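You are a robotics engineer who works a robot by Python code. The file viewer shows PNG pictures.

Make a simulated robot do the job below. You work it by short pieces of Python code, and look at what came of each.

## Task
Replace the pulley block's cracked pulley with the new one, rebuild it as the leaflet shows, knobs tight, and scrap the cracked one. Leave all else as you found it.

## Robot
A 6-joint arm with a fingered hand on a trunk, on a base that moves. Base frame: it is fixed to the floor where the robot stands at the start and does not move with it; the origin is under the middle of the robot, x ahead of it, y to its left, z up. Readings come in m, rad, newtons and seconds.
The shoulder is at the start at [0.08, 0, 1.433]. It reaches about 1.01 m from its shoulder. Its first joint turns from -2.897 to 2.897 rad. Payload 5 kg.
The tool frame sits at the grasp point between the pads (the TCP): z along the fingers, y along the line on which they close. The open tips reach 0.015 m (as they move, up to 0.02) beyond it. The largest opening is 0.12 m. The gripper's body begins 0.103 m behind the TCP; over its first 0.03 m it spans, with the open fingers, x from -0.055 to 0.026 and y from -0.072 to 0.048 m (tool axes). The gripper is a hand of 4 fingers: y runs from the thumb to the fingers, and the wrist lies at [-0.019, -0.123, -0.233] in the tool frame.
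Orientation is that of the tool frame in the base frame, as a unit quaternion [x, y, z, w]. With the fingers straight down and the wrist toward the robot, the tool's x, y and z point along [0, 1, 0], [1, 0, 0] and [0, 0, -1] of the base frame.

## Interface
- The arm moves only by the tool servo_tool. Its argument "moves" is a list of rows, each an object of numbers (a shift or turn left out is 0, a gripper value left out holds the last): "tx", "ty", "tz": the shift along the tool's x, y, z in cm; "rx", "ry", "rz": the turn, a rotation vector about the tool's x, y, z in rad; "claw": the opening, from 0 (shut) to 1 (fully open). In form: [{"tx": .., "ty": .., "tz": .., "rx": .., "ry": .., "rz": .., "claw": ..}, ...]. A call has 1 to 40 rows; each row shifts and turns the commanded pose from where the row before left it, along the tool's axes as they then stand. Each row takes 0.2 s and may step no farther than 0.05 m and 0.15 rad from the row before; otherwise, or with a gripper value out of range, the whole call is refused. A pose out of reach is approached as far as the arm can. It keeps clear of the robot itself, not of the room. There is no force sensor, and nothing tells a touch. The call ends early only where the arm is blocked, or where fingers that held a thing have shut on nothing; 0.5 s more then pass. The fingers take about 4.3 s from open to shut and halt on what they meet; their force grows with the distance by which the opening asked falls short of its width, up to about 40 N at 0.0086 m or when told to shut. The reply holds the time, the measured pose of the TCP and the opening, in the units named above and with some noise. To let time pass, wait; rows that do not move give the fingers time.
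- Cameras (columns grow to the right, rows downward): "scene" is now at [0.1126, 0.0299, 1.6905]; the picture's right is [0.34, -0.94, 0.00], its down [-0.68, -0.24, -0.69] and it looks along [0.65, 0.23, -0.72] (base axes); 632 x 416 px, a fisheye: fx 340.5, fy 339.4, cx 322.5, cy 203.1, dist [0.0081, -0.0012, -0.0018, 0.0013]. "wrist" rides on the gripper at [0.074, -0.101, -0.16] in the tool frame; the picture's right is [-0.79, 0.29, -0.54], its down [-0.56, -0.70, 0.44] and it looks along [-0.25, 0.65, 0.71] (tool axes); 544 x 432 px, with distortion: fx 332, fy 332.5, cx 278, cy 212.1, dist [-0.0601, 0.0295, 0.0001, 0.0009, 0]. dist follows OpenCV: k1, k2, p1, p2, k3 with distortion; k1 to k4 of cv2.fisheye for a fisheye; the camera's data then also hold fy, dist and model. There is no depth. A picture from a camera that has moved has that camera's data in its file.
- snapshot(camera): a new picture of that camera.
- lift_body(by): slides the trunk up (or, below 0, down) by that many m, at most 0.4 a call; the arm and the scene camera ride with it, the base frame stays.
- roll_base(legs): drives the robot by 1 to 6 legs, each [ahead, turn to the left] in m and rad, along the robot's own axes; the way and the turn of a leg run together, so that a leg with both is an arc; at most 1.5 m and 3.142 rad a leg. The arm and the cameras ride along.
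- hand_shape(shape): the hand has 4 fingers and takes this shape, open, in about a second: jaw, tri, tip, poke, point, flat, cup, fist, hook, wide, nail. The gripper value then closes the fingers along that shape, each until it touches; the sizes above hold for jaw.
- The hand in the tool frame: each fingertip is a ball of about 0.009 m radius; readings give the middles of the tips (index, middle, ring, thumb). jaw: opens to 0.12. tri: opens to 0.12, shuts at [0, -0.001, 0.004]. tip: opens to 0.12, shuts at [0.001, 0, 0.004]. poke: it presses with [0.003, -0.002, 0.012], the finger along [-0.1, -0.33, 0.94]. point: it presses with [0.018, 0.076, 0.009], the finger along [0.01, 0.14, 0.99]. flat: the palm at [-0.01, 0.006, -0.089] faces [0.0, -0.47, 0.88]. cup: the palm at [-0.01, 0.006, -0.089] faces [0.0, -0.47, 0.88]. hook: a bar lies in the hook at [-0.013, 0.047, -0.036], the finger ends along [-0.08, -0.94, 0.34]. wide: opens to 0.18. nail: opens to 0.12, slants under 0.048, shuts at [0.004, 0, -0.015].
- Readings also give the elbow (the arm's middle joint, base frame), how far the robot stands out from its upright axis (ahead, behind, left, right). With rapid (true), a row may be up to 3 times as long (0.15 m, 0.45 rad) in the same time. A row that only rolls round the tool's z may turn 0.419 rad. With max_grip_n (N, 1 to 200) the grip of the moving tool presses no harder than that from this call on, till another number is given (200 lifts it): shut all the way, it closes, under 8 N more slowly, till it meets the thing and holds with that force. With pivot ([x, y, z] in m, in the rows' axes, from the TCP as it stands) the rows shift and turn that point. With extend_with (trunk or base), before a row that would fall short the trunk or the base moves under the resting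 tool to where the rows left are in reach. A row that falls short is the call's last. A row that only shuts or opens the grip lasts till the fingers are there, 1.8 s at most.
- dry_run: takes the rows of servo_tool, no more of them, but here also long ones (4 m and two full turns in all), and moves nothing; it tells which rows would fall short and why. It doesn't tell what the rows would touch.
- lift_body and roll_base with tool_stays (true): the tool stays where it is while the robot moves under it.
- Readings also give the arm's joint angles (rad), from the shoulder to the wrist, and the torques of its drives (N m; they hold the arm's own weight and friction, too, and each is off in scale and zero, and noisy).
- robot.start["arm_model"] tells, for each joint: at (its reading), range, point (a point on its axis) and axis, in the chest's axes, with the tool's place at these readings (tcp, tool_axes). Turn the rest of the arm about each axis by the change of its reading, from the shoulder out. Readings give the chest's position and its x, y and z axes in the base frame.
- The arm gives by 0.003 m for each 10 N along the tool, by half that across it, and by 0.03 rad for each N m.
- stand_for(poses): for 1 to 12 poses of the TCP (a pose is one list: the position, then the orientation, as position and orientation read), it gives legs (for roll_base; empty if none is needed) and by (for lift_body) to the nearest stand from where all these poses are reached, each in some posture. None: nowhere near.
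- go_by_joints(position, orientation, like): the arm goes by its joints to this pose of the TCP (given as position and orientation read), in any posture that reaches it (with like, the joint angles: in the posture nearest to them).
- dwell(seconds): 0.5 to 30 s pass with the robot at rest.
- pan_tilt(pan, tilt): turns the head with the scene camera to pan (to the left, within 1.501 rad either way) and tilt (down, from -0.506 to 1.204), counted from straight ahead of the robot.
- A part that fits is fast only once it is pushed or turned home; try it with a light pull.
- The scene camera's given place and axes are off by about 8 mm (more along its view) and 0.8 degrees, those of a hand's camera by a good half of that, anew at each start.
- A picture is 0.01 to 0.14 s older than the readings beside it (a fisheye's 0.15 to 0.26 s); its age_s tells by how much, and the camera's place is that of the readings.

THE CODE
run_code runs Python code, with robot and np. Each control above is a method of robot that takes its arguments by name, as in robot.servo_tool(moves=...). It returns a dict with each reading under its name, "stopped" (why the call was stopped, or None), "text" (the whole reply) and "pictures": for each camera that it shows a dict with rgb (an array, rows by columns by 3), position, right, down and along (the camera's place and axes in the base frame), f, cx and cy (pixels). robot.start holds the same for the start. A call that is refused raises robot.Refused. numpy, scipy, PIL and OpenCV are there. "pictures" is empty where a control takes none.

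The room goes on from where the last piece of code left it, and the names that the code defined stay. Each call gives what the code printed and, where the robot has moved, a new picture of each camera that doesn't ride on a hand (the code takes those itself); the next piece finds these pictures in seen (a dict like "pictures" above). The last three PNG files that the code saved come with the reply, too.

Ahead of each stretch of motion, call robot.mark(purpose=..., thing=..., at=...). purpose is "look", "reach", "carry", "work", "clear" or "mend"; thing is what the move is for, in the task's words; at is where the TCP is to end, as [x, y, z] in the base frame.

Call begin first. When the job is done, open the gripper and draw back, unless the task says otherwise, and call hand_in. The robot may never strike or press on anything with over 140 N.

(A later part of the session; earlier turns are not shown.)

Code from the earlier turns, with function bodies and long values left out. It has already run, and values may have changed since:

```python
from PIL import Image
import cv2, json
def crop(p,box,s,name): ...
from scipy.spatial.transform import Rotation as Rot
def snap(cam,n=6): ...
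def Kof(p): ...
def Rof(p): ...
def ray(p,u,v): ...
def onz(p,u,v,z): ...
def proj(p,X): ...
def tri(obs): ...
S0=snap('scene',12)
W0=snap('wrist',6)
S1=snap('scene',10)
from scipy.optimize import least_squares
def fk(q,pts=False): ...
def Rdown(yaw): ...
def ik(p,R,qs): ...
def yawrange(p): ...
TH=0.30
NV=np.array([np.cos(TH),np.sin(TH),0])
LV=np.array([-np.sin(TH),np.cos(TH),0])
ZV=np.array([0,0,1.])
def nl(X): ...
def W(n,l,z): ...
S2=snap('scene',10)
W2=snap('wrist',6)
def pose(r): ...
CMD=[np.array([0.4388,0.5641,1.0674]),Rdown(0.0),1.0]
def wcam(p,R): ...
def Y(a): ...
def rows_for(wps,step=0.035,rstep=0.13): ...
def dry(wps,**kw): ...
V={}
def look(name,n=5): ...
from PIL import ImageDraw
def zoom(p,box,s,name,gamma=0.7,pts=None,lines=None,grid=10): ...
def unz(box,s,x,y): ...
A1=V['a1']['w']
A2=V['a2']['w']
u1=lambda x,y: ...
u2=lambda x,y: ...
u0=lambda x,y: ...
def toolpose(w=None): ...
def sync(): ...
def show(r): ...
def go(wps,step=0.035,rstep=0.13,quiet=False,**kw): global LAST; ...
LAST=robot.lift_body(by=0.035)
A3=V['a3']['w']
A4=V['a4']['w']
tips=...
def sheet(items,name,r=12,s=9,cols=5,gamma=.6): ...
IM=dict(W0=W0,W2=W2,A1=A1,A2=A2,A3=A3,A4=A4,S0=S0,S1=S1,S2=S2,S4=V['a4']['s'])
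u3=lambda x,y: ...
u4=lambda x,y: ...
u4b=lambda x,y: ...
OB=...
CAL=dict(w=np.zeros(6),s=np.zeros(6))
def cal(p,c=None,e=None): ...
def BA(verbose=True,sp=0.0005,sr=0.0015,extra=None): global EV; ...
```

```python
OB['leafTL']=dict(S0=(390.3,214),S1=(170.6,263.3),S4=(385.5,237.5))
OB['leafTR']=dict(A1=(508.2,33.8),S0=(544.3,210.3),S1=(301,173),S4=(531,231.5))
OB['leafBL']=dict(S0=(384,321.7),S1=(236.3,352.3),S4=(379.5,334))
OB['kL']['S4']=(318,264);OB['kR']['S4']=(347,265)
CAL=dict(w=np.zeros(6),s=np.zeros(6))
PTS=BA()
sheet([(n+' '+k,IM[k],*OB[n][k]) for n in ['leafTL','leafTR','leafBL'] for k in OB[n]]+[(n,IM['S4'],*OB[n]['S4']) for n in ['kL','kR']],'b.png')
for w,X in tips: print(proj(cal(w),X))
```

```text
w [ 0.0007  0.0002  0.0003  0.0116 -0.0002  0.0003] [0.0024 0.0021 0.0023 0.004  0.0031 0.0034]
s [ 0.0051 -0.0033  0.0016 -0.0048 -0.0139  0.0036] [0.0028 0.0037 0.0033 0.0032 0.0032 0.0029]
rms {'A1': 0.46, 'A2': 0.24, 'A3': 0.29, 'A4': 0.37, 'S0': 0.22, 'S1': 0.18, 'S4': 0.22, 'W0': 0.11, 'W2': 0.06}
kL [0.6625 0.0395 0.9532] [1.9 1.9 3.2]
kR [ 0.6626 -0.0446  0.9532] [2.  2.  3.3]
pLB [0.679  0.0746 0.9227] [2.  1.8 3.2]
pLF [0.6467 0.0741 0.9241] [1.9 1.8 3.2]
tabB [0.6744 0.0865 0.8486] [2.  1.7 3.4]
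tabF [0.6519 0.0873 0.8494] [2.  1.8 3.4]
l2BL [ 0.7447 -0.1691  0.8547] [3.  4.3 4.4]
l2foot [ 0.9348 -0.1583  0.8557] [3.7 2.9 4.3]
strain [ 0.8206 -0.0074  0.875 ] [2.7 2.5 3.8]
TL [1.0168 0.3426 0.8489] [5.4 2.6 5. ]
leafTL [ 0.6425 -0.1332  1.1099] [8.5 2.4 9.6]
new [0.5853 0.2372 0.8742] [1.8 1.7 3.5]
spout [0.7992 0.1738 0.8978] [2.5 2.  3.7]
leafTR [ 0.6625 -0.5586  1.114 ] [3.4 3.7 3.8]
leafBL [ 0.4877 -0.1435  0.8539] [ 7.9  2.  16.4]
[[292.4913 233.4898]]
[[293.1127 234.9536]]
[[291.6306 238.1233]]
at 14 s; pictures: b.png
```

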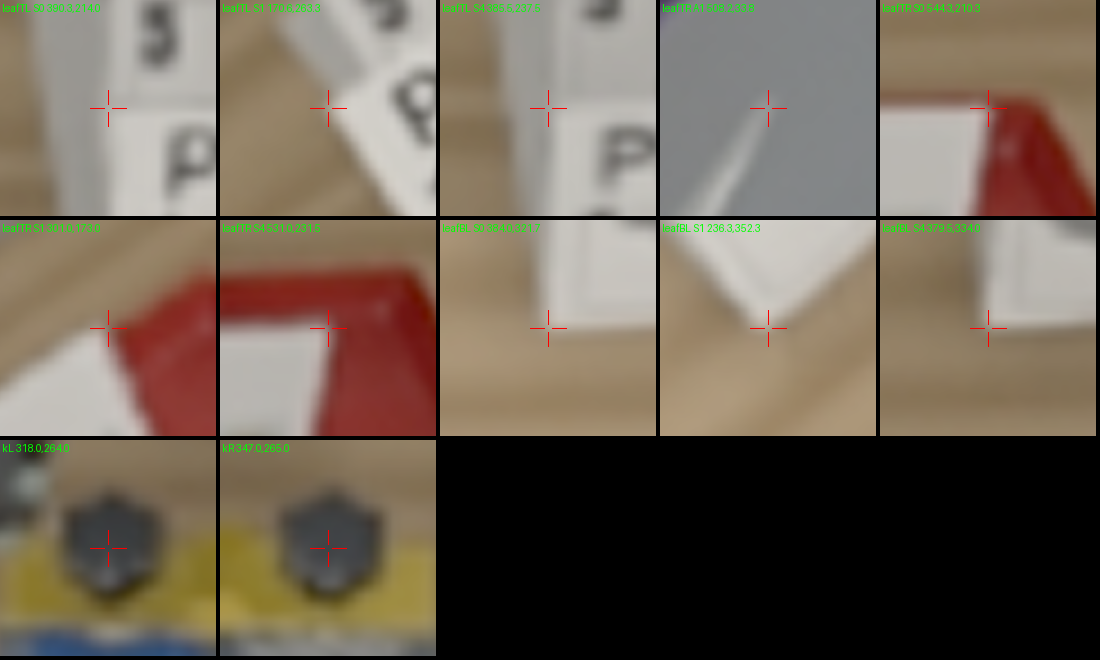

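```python
robot.mark(purpose='reach',thing='left knob of the pulley block',at=W(.6625,.0395,.949).tolist())
go([(W(.6625,.05,.98),Y(-1.571),0.054),(W(.6625,.0395,.97),Y(-1.571),0.054)],step=.025);v=look('a5');crop(v['w'],(0,0,544,432),2,'a.png')
zoom(cal(v['w']),(190,190,330,390),5,'b.png',.55,pts=[PTS['kL'],PTS['kR']])
def tipsW(v):
    p,R=toolpose(v['w']);return [p+R@np.array(v['r']['fingertips'][i]) for i in (0,3)]
zoom(cal(v['s']),(280,220,380,295),11,'c.png',.6,pts=tipsW(v))
```

```text
t 15.1 stop None nlz [0.6624 0.0387 0.9695] err mm [-0.1 -0.8 -0.5] roterr [-0.    -0.003  0.   ] open 0.0524 
   tips [0.0007, 0.0363, 0.005] [0.0004, -0.037, 0.0029] tq [0.04, 22.09, 0.37, 9.84, -1.33, -0.22, 0.12] q [-0.616, 0.572, 0.0, 1.127, -0.641, -1.862, 1.749]
at 15 s; pictures: scene, a.png, b.png, c.png
```

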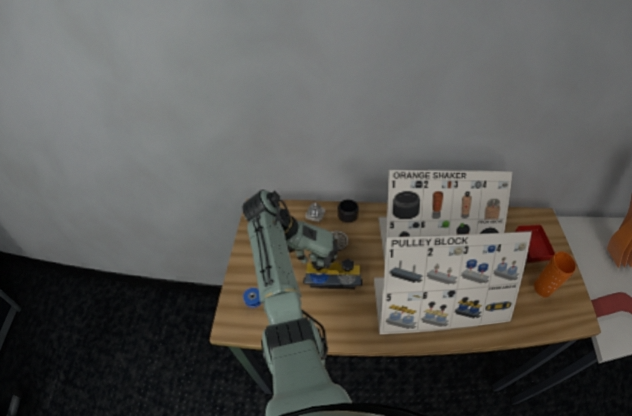

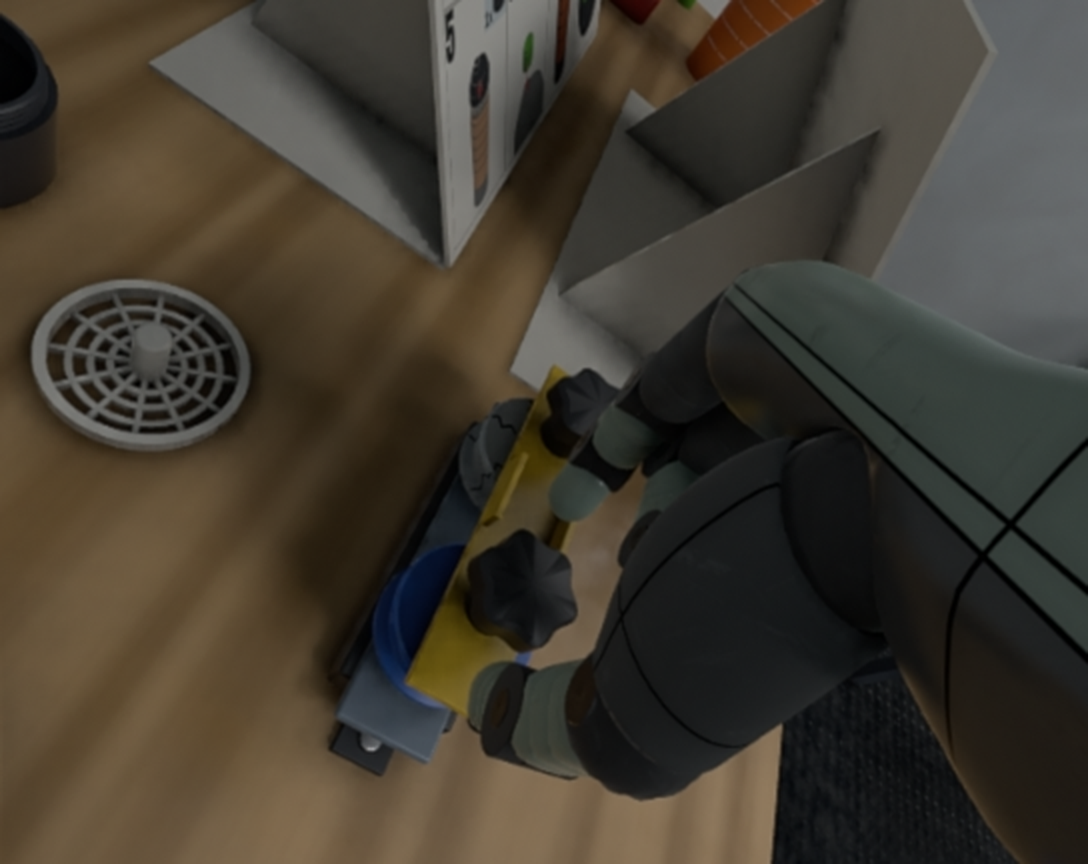

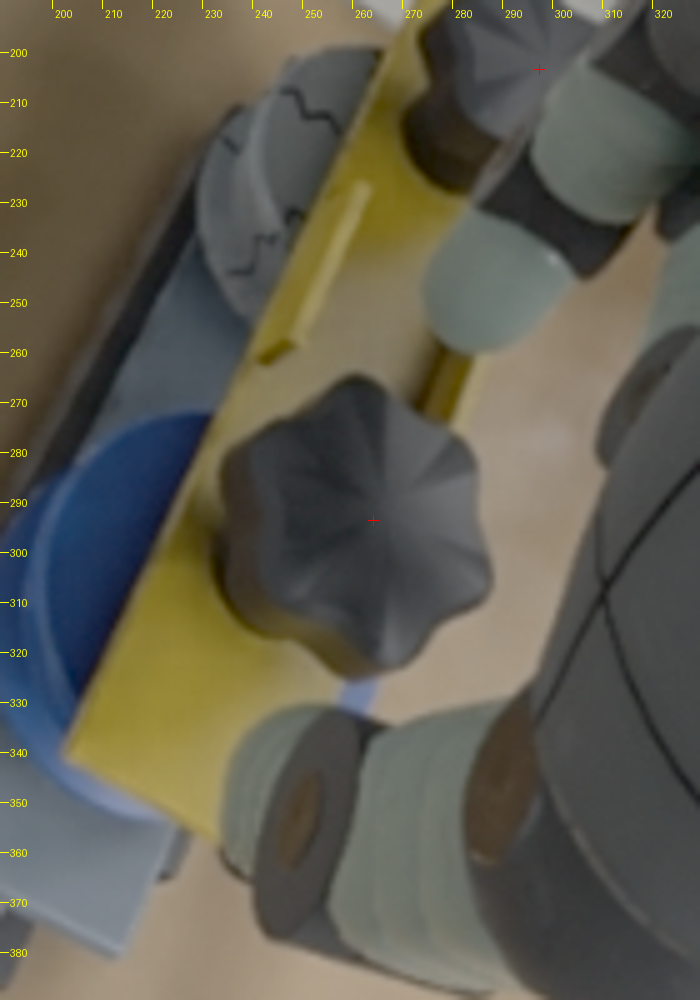

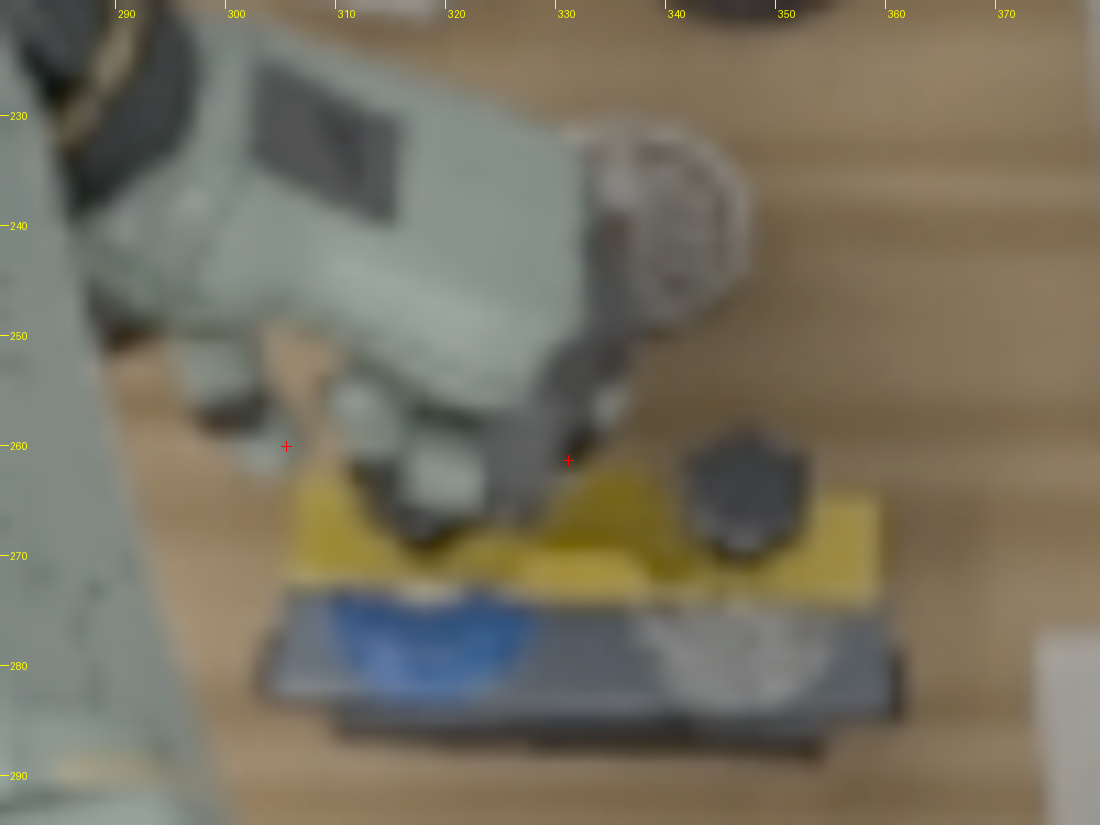

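```python
IM['A5']=V['a5']['w']
OB['kL']['A5']=(265.2,293.3);OB['kR']['A5']=(297.6,202.8);OB['pLB']['A5']=(202.2,339.8);OB['l2BL']['A5']=(223.5,133.5);OB['l2foot']['A5']=(74,31.5);OB['strain']['A5']=(76.5,168);OB['leafTL']['A5']=(498,24.5);OB['tabB']['A5']=(164,373.5);OB['tabF']['A5']=(190.5,388)
sheet([(n,IM['A5'],*OB[n]['A5']) for n in OB if 'A5' in OB[n]],'b.png')
PTS=BA()
def ball(c,X,r):
    d=X-c['position'];d/=np.linalg.norm(d);a=np.cross(d,ZV);a/=np.linalg.norm(a);b=np.cross(d,a);t=np.linspace(0,2*np.pi,40)
    return X+r*(np.outer(np.cos(t),a)+np.outer(np.sin(t),b))
def circ(X,r):
    t=np.linspace(0,2*np.pi,60);return X+r*(np.outer(np.cos(t),NV)+np.outer(np.sin(t),LV))
c=cal(IM['A5']);k=PTS['kL']
zoom(c,(190,190,330,390),5,'a.png',.55,pts=[PTS['kL'],PTS['kR']],lines=[ball(c,X,.009) for X in tipsW(V['a5'])]+[circ(k-ZV*.002,.018),circ(k-ZV*.002,.015),[k-LV*.03,k+LV*.03]])
c=cal(IM['A3'])
zoom(c,(240,100,320,180),10,'c.png',.55,lines=[circ(k-ZV*.002,.018),circ(k-ZV*.014,.018),circ(k-ZV*.03,.01)])
```

```text
w [-0.     -0.0018  0.0002  0.0057  0.0011  0.0007] [0.0023 0.002  0.0022 0.0028 0.0027 0.0029]
s [ 0.0063 -0.0008  0.0021 -0.0041 -0.0123  0.0061] [0.0027 0.0032 0.003  0.003  0.0031 0.0027]
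rms {'A1': 0.47, 'A2': 0.23, 'A3': 0.32, 'A4': 0.43, 'A5': 0.28, 'S0': 0.25, 'S1': 0.23, 'S4': 0.31, 'W0': 0.09, 'W2': 0.07}
kL [0.6622 0.0375 0.9515] [1.8 1.5 3. ]
kR [ 0.6622 -0.0474  0.9511] [1.8 1.7 3.1]
pLB [0.6788 0.0721 0.9203] [1.8 1.5 3. ]
pLF [0.6464 0.0722 0.9222] [1.8 1.7 3.1]
tabB [0.6743 0.0848 0.8459] [1.9 1.5 3.1]
tabF [0.6513 0.086  0.8475] [1.9 1.5 3.1]
l2BL [ 0.7439 -0.174   0.8505] [2.4 2.9 3.7]
l2foot [ 0.9342 -0.1614  0.8525] [3.1 2.5 3.8]
strain [ 0.8217 -0.0127  0.8701] [2.2 1.9 3.3]
TL [1.0193 0.3405 0.8452] [5.2 2.3 4.6]
leafTL [ 0.637  -0.1345  1.1122] [1.9 1.9 2.9]
new [0.5852 0.2358 0.8717] [1.7 1.5 3.2]
spout [0.8004 0.1718 0.8953] [2.3 1.8 3.6]
leafTR [ 0.6603 -0.5613  1.1115] [2.9 3.3 3.5]
leafBL [ 0.4858 -0.1449  0.8534] [ 7.7  1.7 16.1]
at 15 s; pictures: b.png, a.png, c.png
```

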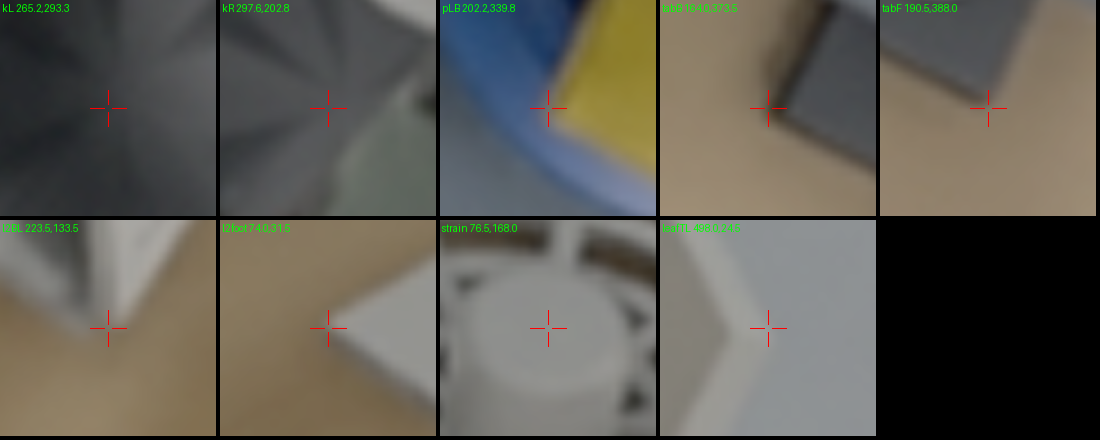

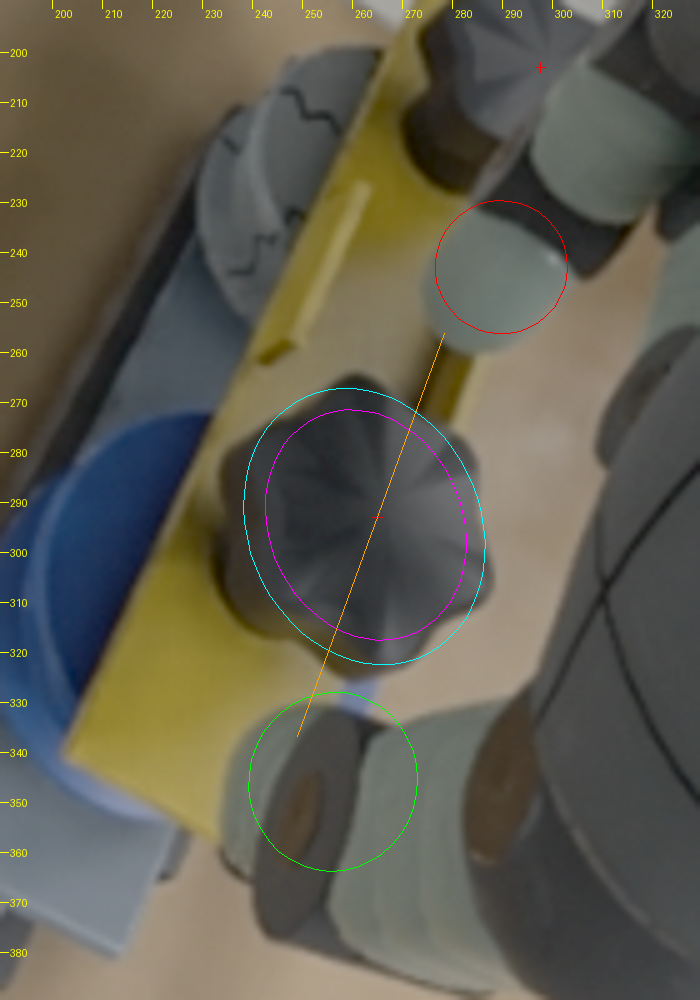

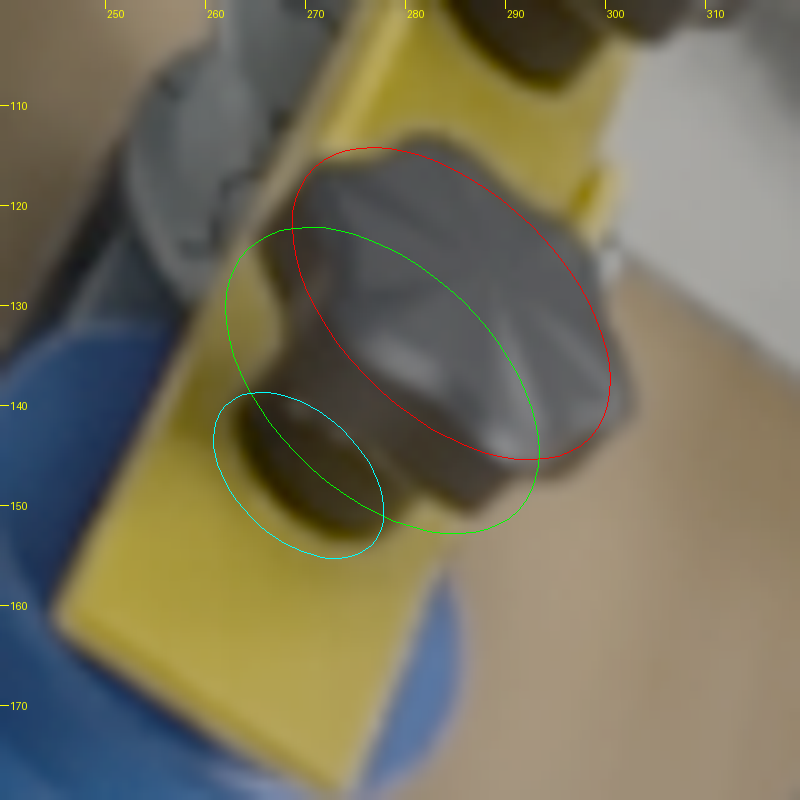

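```python
c=cal(IM['A5'])
for u,v_ in [(261,264.5),(284,278),(288.5,307),(261,325.3)]:
    d=nl(onz(c,u,v_,PTS['kL'][2]-.003)-PTS['kL']);print(np.degrees(np.arctan2(d[1],d[0])),np.hypot(d[0],d[1]))
def grip(op,force=None,n=1):
    global LAST
    kw={} if force is None else dict(max_grip_n=force)
    LAST=robot.servo_tool(moves=[dict(claw=op/.12)]*n,**kw);CMD[2]=op/.12;show(LAST);return LAST
robot.mark(purpose='reach',thing='left knob of the pulley block',at=W(.662,.0372,.9495).tolist())
go([(W(.6618,.0375,.9495),Y(-1.571),0.046)],step=.012)
grip(0,10)
v=look('g1');print([nl(X) for X in tipsW(v)])
c=cal(v['w']);zoom(c,(210,190,340,360),6,'a.png',.55,pts=[PTS['kL']],lines=[ball(c,X,.009) for X in tipsW(v)])
zoom(cal(v['s']),(280,220,380,295),11,'c.png',.6,pts=tipsW(v))
```

```text
-65.09316904730709 0.0204029891098228
-119.1111089930457 0.022247573649035575
-174.2890008934499 0.02081072674506961
108.23821069262812 0.019774441345353017
t 16.0 stop None nlz [0.6608 0.0377 0.949 ] err mm [-1.   0.2 -0.5] roterr [-0.001 -0.004  0.001] open 0.0437 
   tips [0.001, 0.0282, 0.004] [-0.0002, -0.0299, 0.0027] tq [0.22, 22.78, -0.08, 10.09, -1.25, -0.2, 0.03] q [-0.614, 0.569, 0.0, 1.077, -0.634, -1.815, 1.782]
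t 17.5 stop None nlz [0.6606 0.0365 0.9486] err mm [-1.2 -1.  -0.9] roterr [-0.003 -0.002 -0.002] open 0.0294 
   tips [0.0008, 0.0234, 0.0048] [0.0008, -0.0244, 0.003] tq [-1.46, 24.64, -0.07, 10.36, -0.9, 0.15, 0.08] q [-0.614, 0.567, 0.0, 1.077, -0.634, -1.815, 1.784]
[array([0.6614, 0.013 , 0.9438]), array([0.6615, 0.0608, 0.9455])]
at 17 s; pictures: scene, a.png, c.png
```

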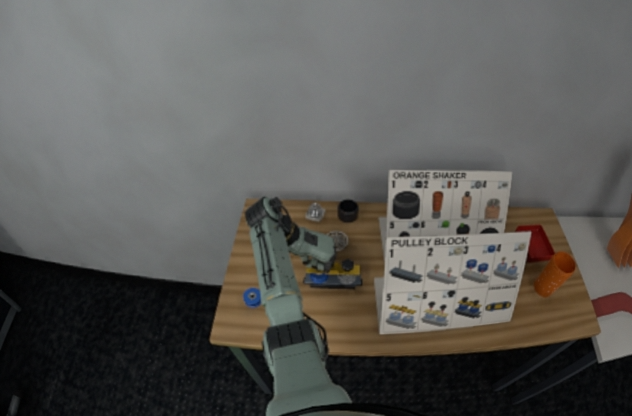

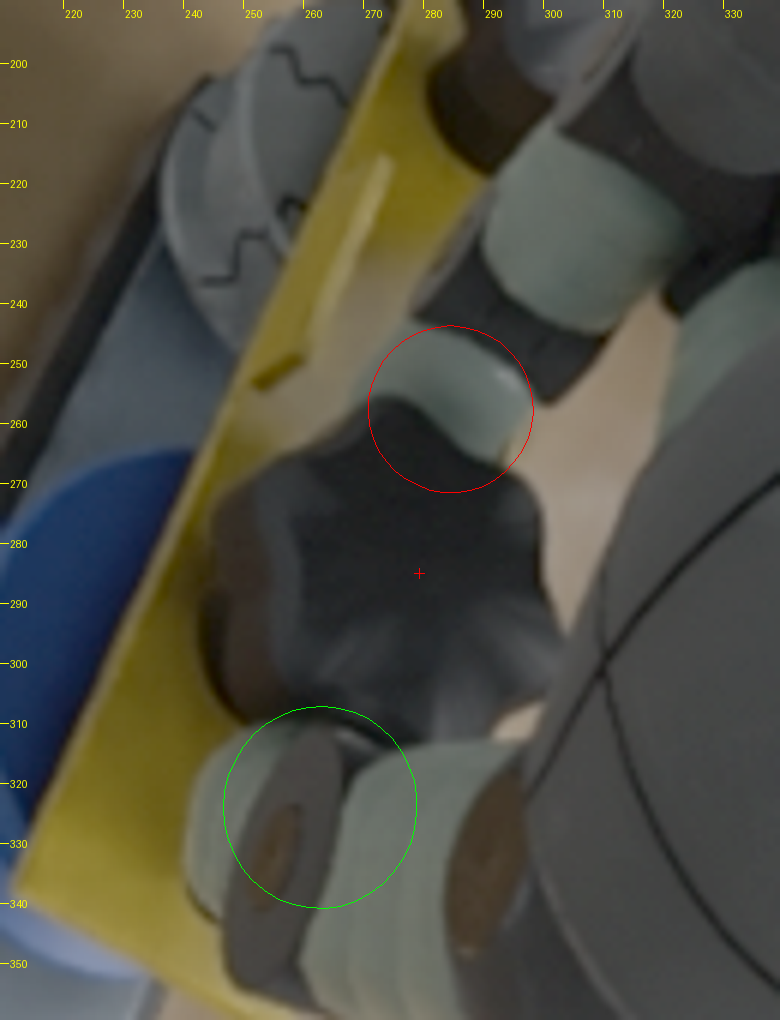

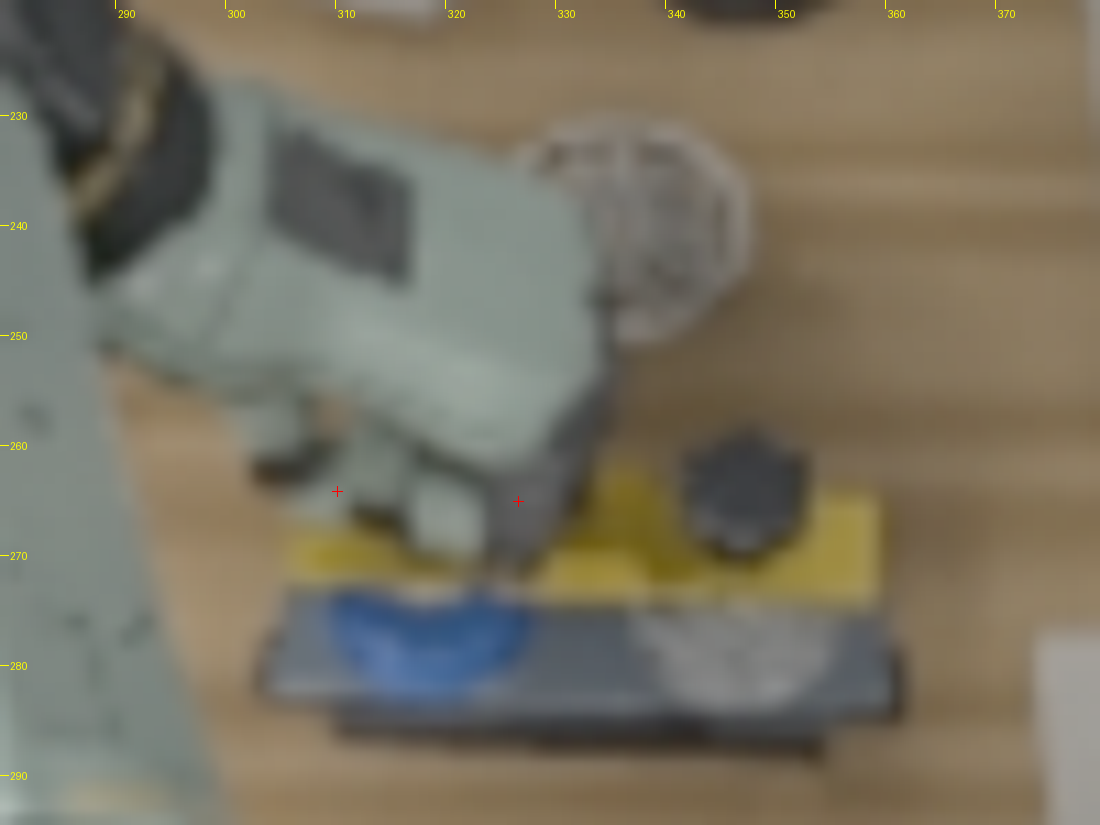

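```python
KL=W(.6618,.0370,0)
D=np.radians
robot.mark(purpose='work',thing='left knob of the pulley block',at=(KL+ZV*.95).tolist())
go([(KL+ZV*.9495,Y(D(-90)),0),(KL+ZV*.9495,Y(D(-86)),0),(KL+ZV*.9498,Y(D(-30)),0)],rstep=.14,max_grip_n=40)
v=look('g2');c=cal(v['w']);zoom(c,(180,190,350,360),5,'a.png',.55,pts=[PTS['kL']],lines=[ball(c,X,.009) for X in tipsW(v)]);print([nl(X) for X in tipsW(v)])
crop(v['w'],(0,0,544,432),2,'b.png')
```

```text
t 19.7 stop None nlz [0.6609 0.0372 0.9461] err mm [-0.9  0.2 -3.7] roterr [ 0.     0.009 -0.003] open 0.0249 
   tips [0.0008, 0.0234, 0.0048] [0.0011, -0.022, 0.004] tq [1.48, 22.36, 0.18, 14.5, -1.86, 2.18, 0.07] q [-0.52, 0.258, 0.0, 1.564, -0.429, -1.347, 0.738]
[array([0.6815, 0.0261, 0.9411]), array([0.6424, 0.0492, 0.9423])]
at 20 s; pictures: scene, a.png, b.png
```

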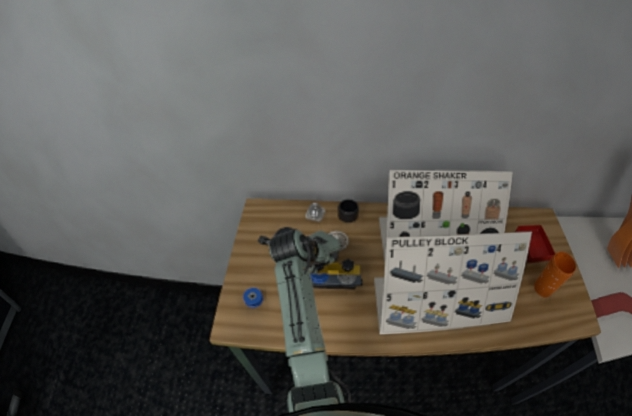

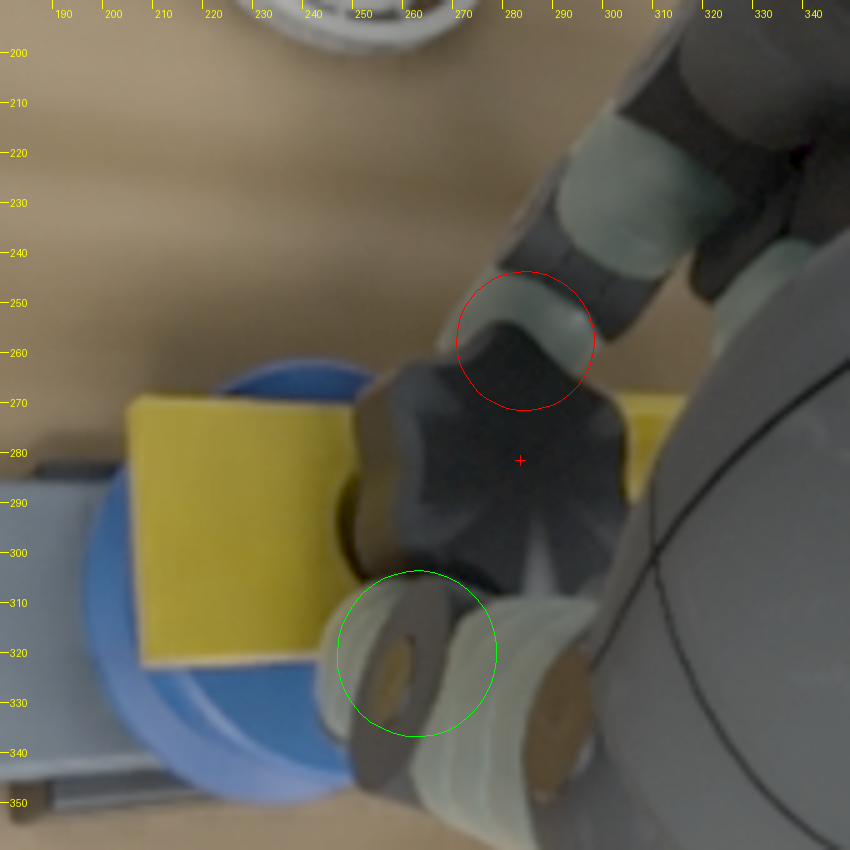

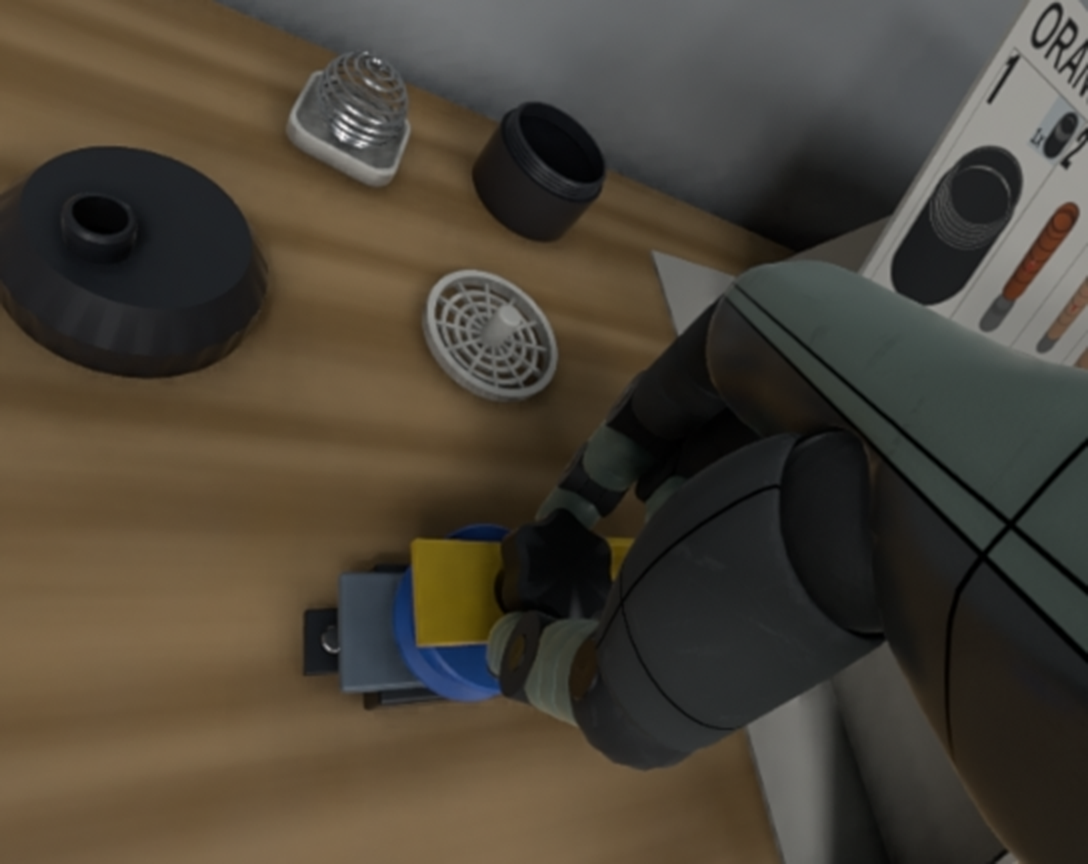

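```python
go([(KL+ZV*.9505,Y(D(30)),0)],rstep=.14,max_grip_n=15)
v=look('g3');c=cal(v['w']);zoom(c,(180,190,350,360),5,'a.png',.55,pts=[PTS['kL']],lines=[ball(c,X,.009) for X in tipsW(v)]);print([nl(X) for X in tipsW(v)])
crop(v['w'],(0,0,544,432),2,'b.png')
```

```text
t 21.6 stop None nlz [0.6607 0.0352 0.9481] err mm [-1.1 -1.8 -2.4] roterr [-0.005  0.002 -0.005] open 0.0265 
   tips [0.0005, 0.0236, 0.0053] [0.0005, -0.0252, 0.0026] tq [1.18, 23.7, 0.61, 13.68, 1.07, 2.22, 0.1] q [-0.264, 0.278, 0.0, 1.541, 0.335, -1.267, -0.565]
[array([0.6809, 0.0473, 0.9427]), array([0.6386, 0.0231, 0.9456])]
at 22 s; pictures: scene, a.png, b.png
```

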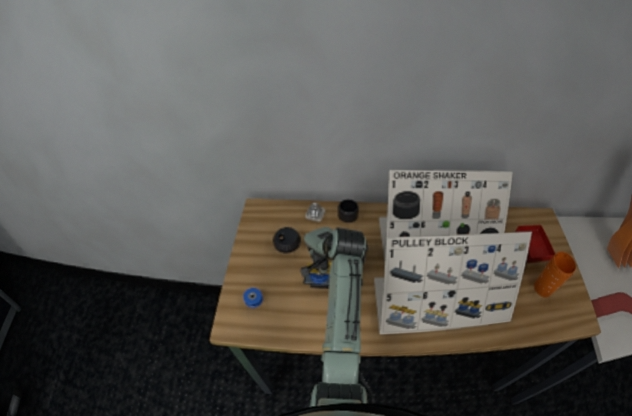

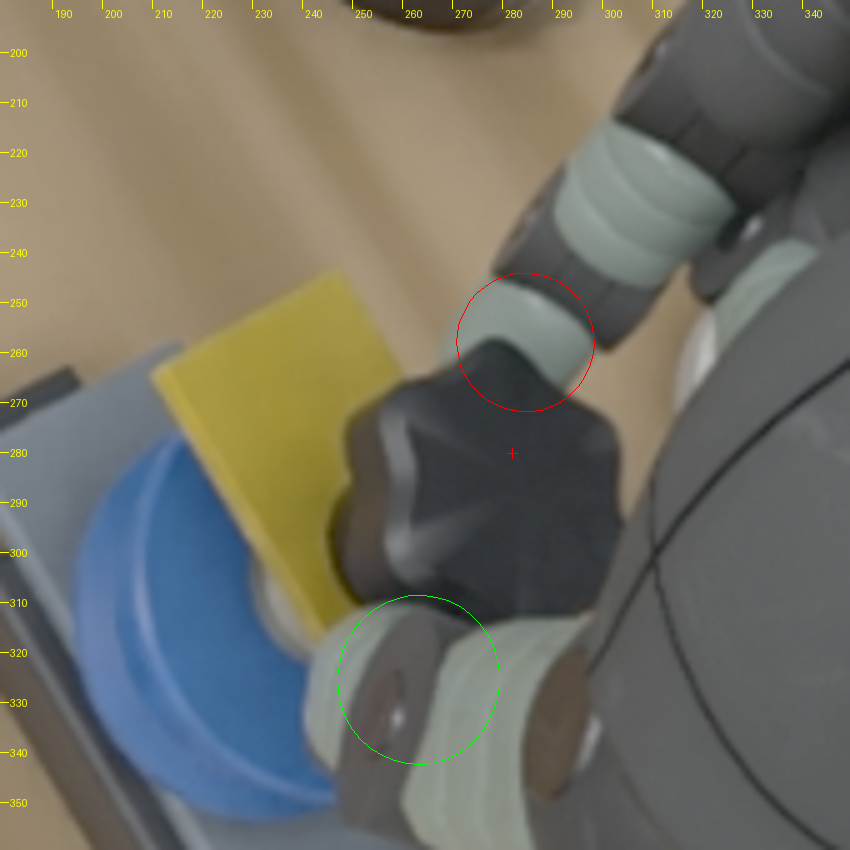

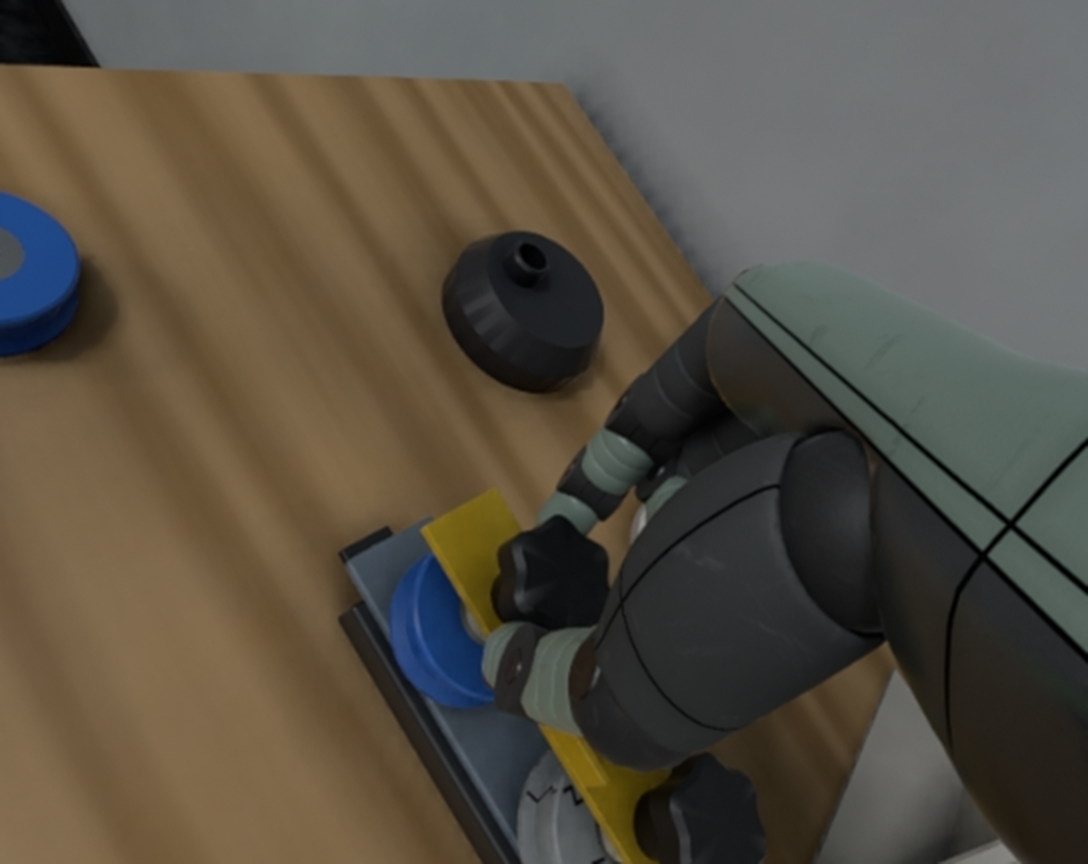

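```python
IM['G1']=V['g1']['w'];IM['G2']=V['g2']['w'];IM['G3']=V['g3']['w']
OB['kL']['A5']=(265.8,292.6);OB['kR']['A5']=(298.3,202.6);OB['strain']['A5']=(76.2,168.1);OB['tabB']['A5']=(163.5,373.7);OB['leafTL']['A5']=(498.3,24.5)
add=dict(G2=dict(pLB=(206.8,268.6),pLF=(209,323),tabB=(151.5,304),tabF=(151,337),strain=(254.3,157.3),spout=(50.5,106.5),l2foot=(325,125)),
G3=dict(pLB=(247.6,243.3),pLF=(210.6,264),tabB=(194,262.5),tabF=(168,276),spout=(266,128),TL=(282.5,41.5)))
for k in add:
    for n in add[k]: OB[n][k]=add[k][n]
sheet([(n+k,IM[k],*OB[n][k]) for k in add for n in add[k]],'b.png')
PTS=BA()
```

```text
w [-0.0011 -0.0034  0.001   0.0012  0.0055 -0.0035] [0.0017 0.0014 0.0021 0.002  0.0019 0.0021]
s [ 0.0092 -0.0024  0.0031 -0.0058 -0.0147  0.0046] [0.0025 0.0031 0.003  0.0029 0.0026 0.0022]
rms {'A1': 0.54, 'A2': 0.36, 'A3': 0.38, 'A4': 0.42, 'A5': 0.34, 'G2': 0.45, 'G3': 0.53, 'S0': 0.35, 'S1': 0.3, 'S4': 0.28, 'W0': 0.1, 'W2': 0.06}
kL [0.6621 0.0362 0.9508] [0.4 0.7 3. ]
kR [ 0.662  -0.0483  0.9506] [0.6 1.  3.1]
pLB [0.6788 0.0711 0.9199] [0.4 0.4 3. ]
pLF [0.6458 0.0708 0.9206] [0.4 0.5 3. ]
tabB [0.6741 0.0851 0.8471] [0.4 0.4 3.1]
tabF [0.6502 0.085  0.8461] [0.4 0.4 3.1]
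l2BL [ 0.743  -0.1734  0.8497] [1.2 2.4 3.6]
l2foot [ 0.9321 -0.1596  0.8514] [1.9 1.6 3.6]
strain [ 0.8208 -0.0122  0.8695] [0.8 0.8 3.2]
TL [1.0139 0.3404 0.8478] [1.4 1.2 3.3]
leafTL [ 0.6381 -0.1357  1.1114] [0.8 1.2 3. ]
new [0.5846 0.2349 0.8712] [0.7 1.  3.2]
spout [0.8013 0.1691 0.891 ] [0.5 0.6 3. ]
leafTR [ 0.6612 -0.5617  1.1114] [2.1 2.4 3.4]
leafBL [ 0.4872 -0.1466  0.8501] [ 7.4  1.3 15.9]
at 22 s; pictures: b.png
```

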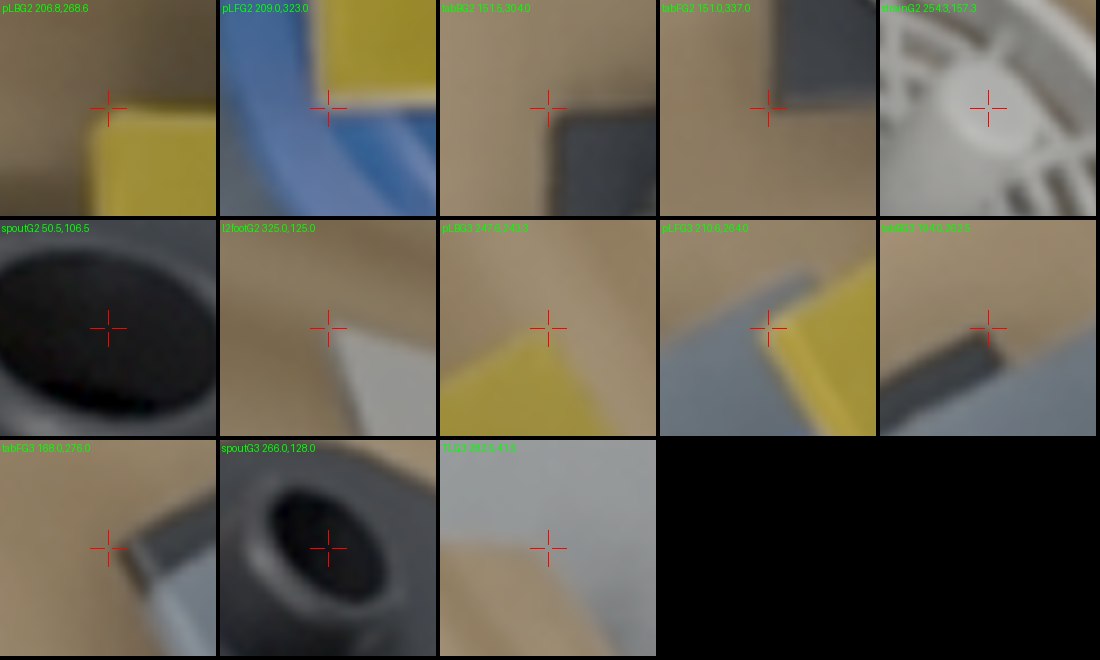

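```python
OB['pLB']['G2']=(206.8,269);OB['pLF']['G2']=(209,322.2);OB['tabB']['G2']=(151.3,304.6);OB['strain']['G2']=(254.2,157.0);OB['spout']['G2']=(50,107);OB['l2foot']['G2']=(325.3,124.7);OB['pLF']['G3']=(210.4,263);OB['tabF']['G3']=(168.6,276);OB['TL']['G3']=(282,41.3);OB['spout']['G3']=(266,127.7)
KL=W(.6621,.0363,0)
def stroke(K,a0,a1,z0,dz,force=15,op=0.05):
    a_=np.degrees(np.arctan2(CMD[1][1,1],CMD[1][0,1])-TH)
    grip(op)
    go([(K+ZV*(z0+CMD[0][2])/2,Y(D((a0+a_)/2)),op),(K+ZV*z0,Y(D(a0)),op)],rstep=.148)
    grip(0,force)
    return go([(K+ZV*(z0+dz/2),Y(D((a0+a1)/2)),0),(K+ZV*(z0+dz),Y(D(a1)),0)],rstep=.148)
robot.mark(purpose='work',thing='left knob of the pulley block',at=(KL+ZV*.955).tolist())
stroke(KL,-90,60,.952,.003)
def wz(name,f='a.png',box=(180,190,350,360),s=5,pts=None,lines=None):
    v=look(name);c=cal(v['w']);zoom(c,box,s,f,.55,pts=pts,lines=lines);print('tips',[nl(X) for X in tipsW(v)]);return v
v=wz('g4',pts=[PTS['kL']]);crop(v['w'],(0,0,544,432),2,'b.png')
```

```text
t 23.3 stop None nlz [0.6609 0.0365 0.9507] err mm [-0.9 -0.5  0.2] roterr [ 0.    -0.001 -0.006] open 0.051 
   tips [0.0006, 0.0335, 0.0056] [0.0, -0.0351, 0.0032] tq [0.16, 17.7, 0.4, 11.02, 0.66, 1.07, 0.17] q [-0.262, 0.278, 0.0, 1.545, 0.339, -1.269, -0.564]
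t 27.0 stop None nlz [0.6619 0.0344 0.9539] err mm [-0.2 -1.9  1.9] roterr [-0.004  0.    -0.01 ] open 0.0514 
   tips [0.0006, 0.0335, 0.0056] [0.0, -0.0351, 0.0032] tq [-0.04, 22.36, 0.07, 9.99, -1.22, -0.42, 0.04] q [-0.611, 0.571, 0.0, 1.084, -0.635, -1.829, 1.778]
t 28.9 stop None nlz [0.6615 0.0345 0.9537] err mm [-0.6 -1.8  1.7] roterr [-0.003  0.002 -0.008] open 0.0294 
   tips [0.0012, 0.0233, 0.0047] [-0.0009, -0.026, 0.003] tq [0.61, 22.32, 0.69, 10.43, -1.47, -0.06, 0.04] q [-0.611, 0.571, 0.0, 1.084, -0.635, -1.827, 1.777]
t 33.1 stop None nlz [0.6617 0.0357 0.9538] err mm [-0.4 -0.6 -1.2] roterr [-0.    -0.002 -0.003] open 0.028 
   tips [0.0006, 0.0243, 0.0041] [-0.0012, -0.0244, 0.0027] tq [0.19, 22.89, 0.07, 12.25, 1.8, 0.72, 0.12] q [-0.194, 0.419, 0.0, 1.34, 0.586, -1.477, -1.124]
tips [array([0.6734, 0.057 , 0.9497]), array([0.6505, 0.014 , 0.951 ])]
at 33 s; pictures: scene, a.png, b.png
```

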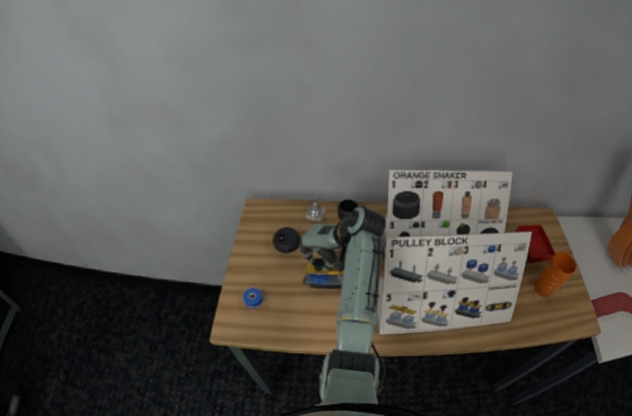

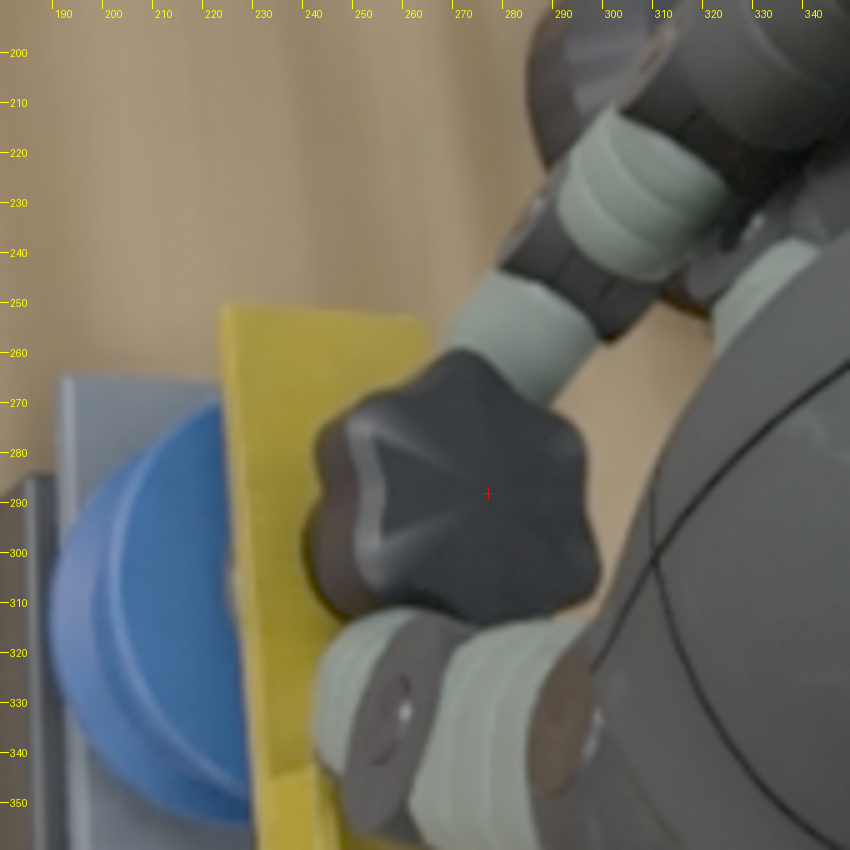

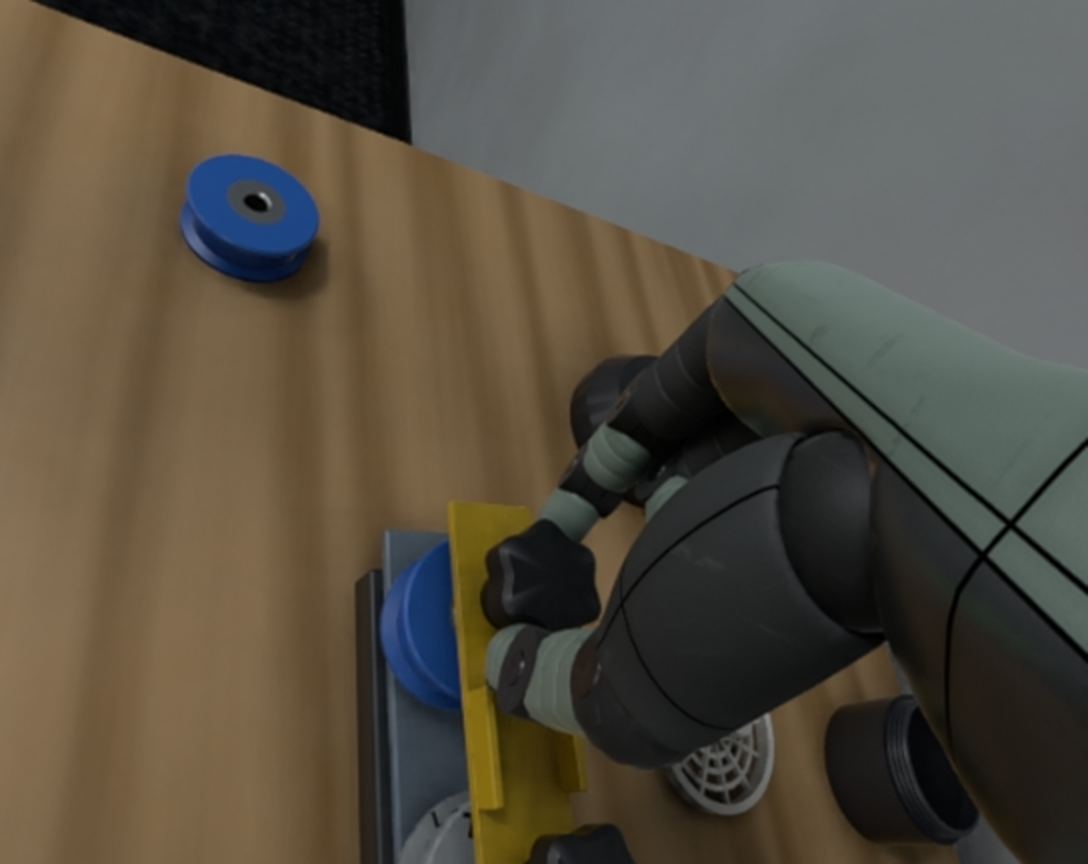

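```python
stroke(KL,-120,60,.9525,.004)
v=wz('g5',pts=[PTS['kL']]);crop(v['w'],(0,0,544,432),2,'b.png')
```

```text
t 34.6 stop None nlz [0.6611 0.0358 0.9571] err mm [-1.  -0.5  2.1] roterr [-0.002 -0.003 -0.002] open 0.0503 
   tips [-0.0002, 0.0348, 0.0048] [0.0008, -0.0353, 0.0039] tq [0.28, 19.96, 0.43, 10.12, 1.25, 0.63, 0.03] q [-0.194, 0.421, 0.0, 1.342, 0.585, -1.48, -1.121]
t 39.7 stop None nlz [0.6599 0.0349 0.9544] err mm [-2.2 -1.4  1.9] roterr [-0.002 -0.002 -0.007] open 0.0504 
   tips [-0.0002, 0.0348, 0.0048] [0.0008, -0.0353, 0.0039] tq [-0.14, 26.27, 0.73, 8.65, -1.06, -0.77, -0.08] q [-0.571, 0.803, 0.0, 0.656, -0.464, -1.918, 2.316]
t 41.4 stop None nlz [0.6613 0.0365 0.9528] err mm [-0.8  0.2  0.3] roterr [-0.003 -0.001 -0.007] open 0.0325 
   tips [0.0017, 0.0235, 0.0038] [0.0001, -0.0267, 0.0029] tq [0.96, 27.11, -0.3, 9.47, -1.27, -1.16, 0.08] q [-0.571, 0.803, 0.0, 0.653, -0.464, -1.916, 2.316]
t 46.2 stop None nlz [0.6623 0.0346 0.9538] err mm [ 0.2 -1.7 -2.7] roterr [-0.001 -0.    -0.003] open 0.0327 
   tips [0.0008, 0.0243, 0.0038] [0.001, -0.0251, 0.0033] tq [-0.04, 24.36, 0.17, 14.14, 2.35, 0.5, 0.2] q [-0.195, 0.419, 0.0, 1.344, 0.583, -1.482, -1.121]
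tips [array([0.6738, 0.056 , 0.95  ]), array([0.6488, 0.0134, 0.9505])]
at 46 s; pictures: scene, a.png, b.png
```

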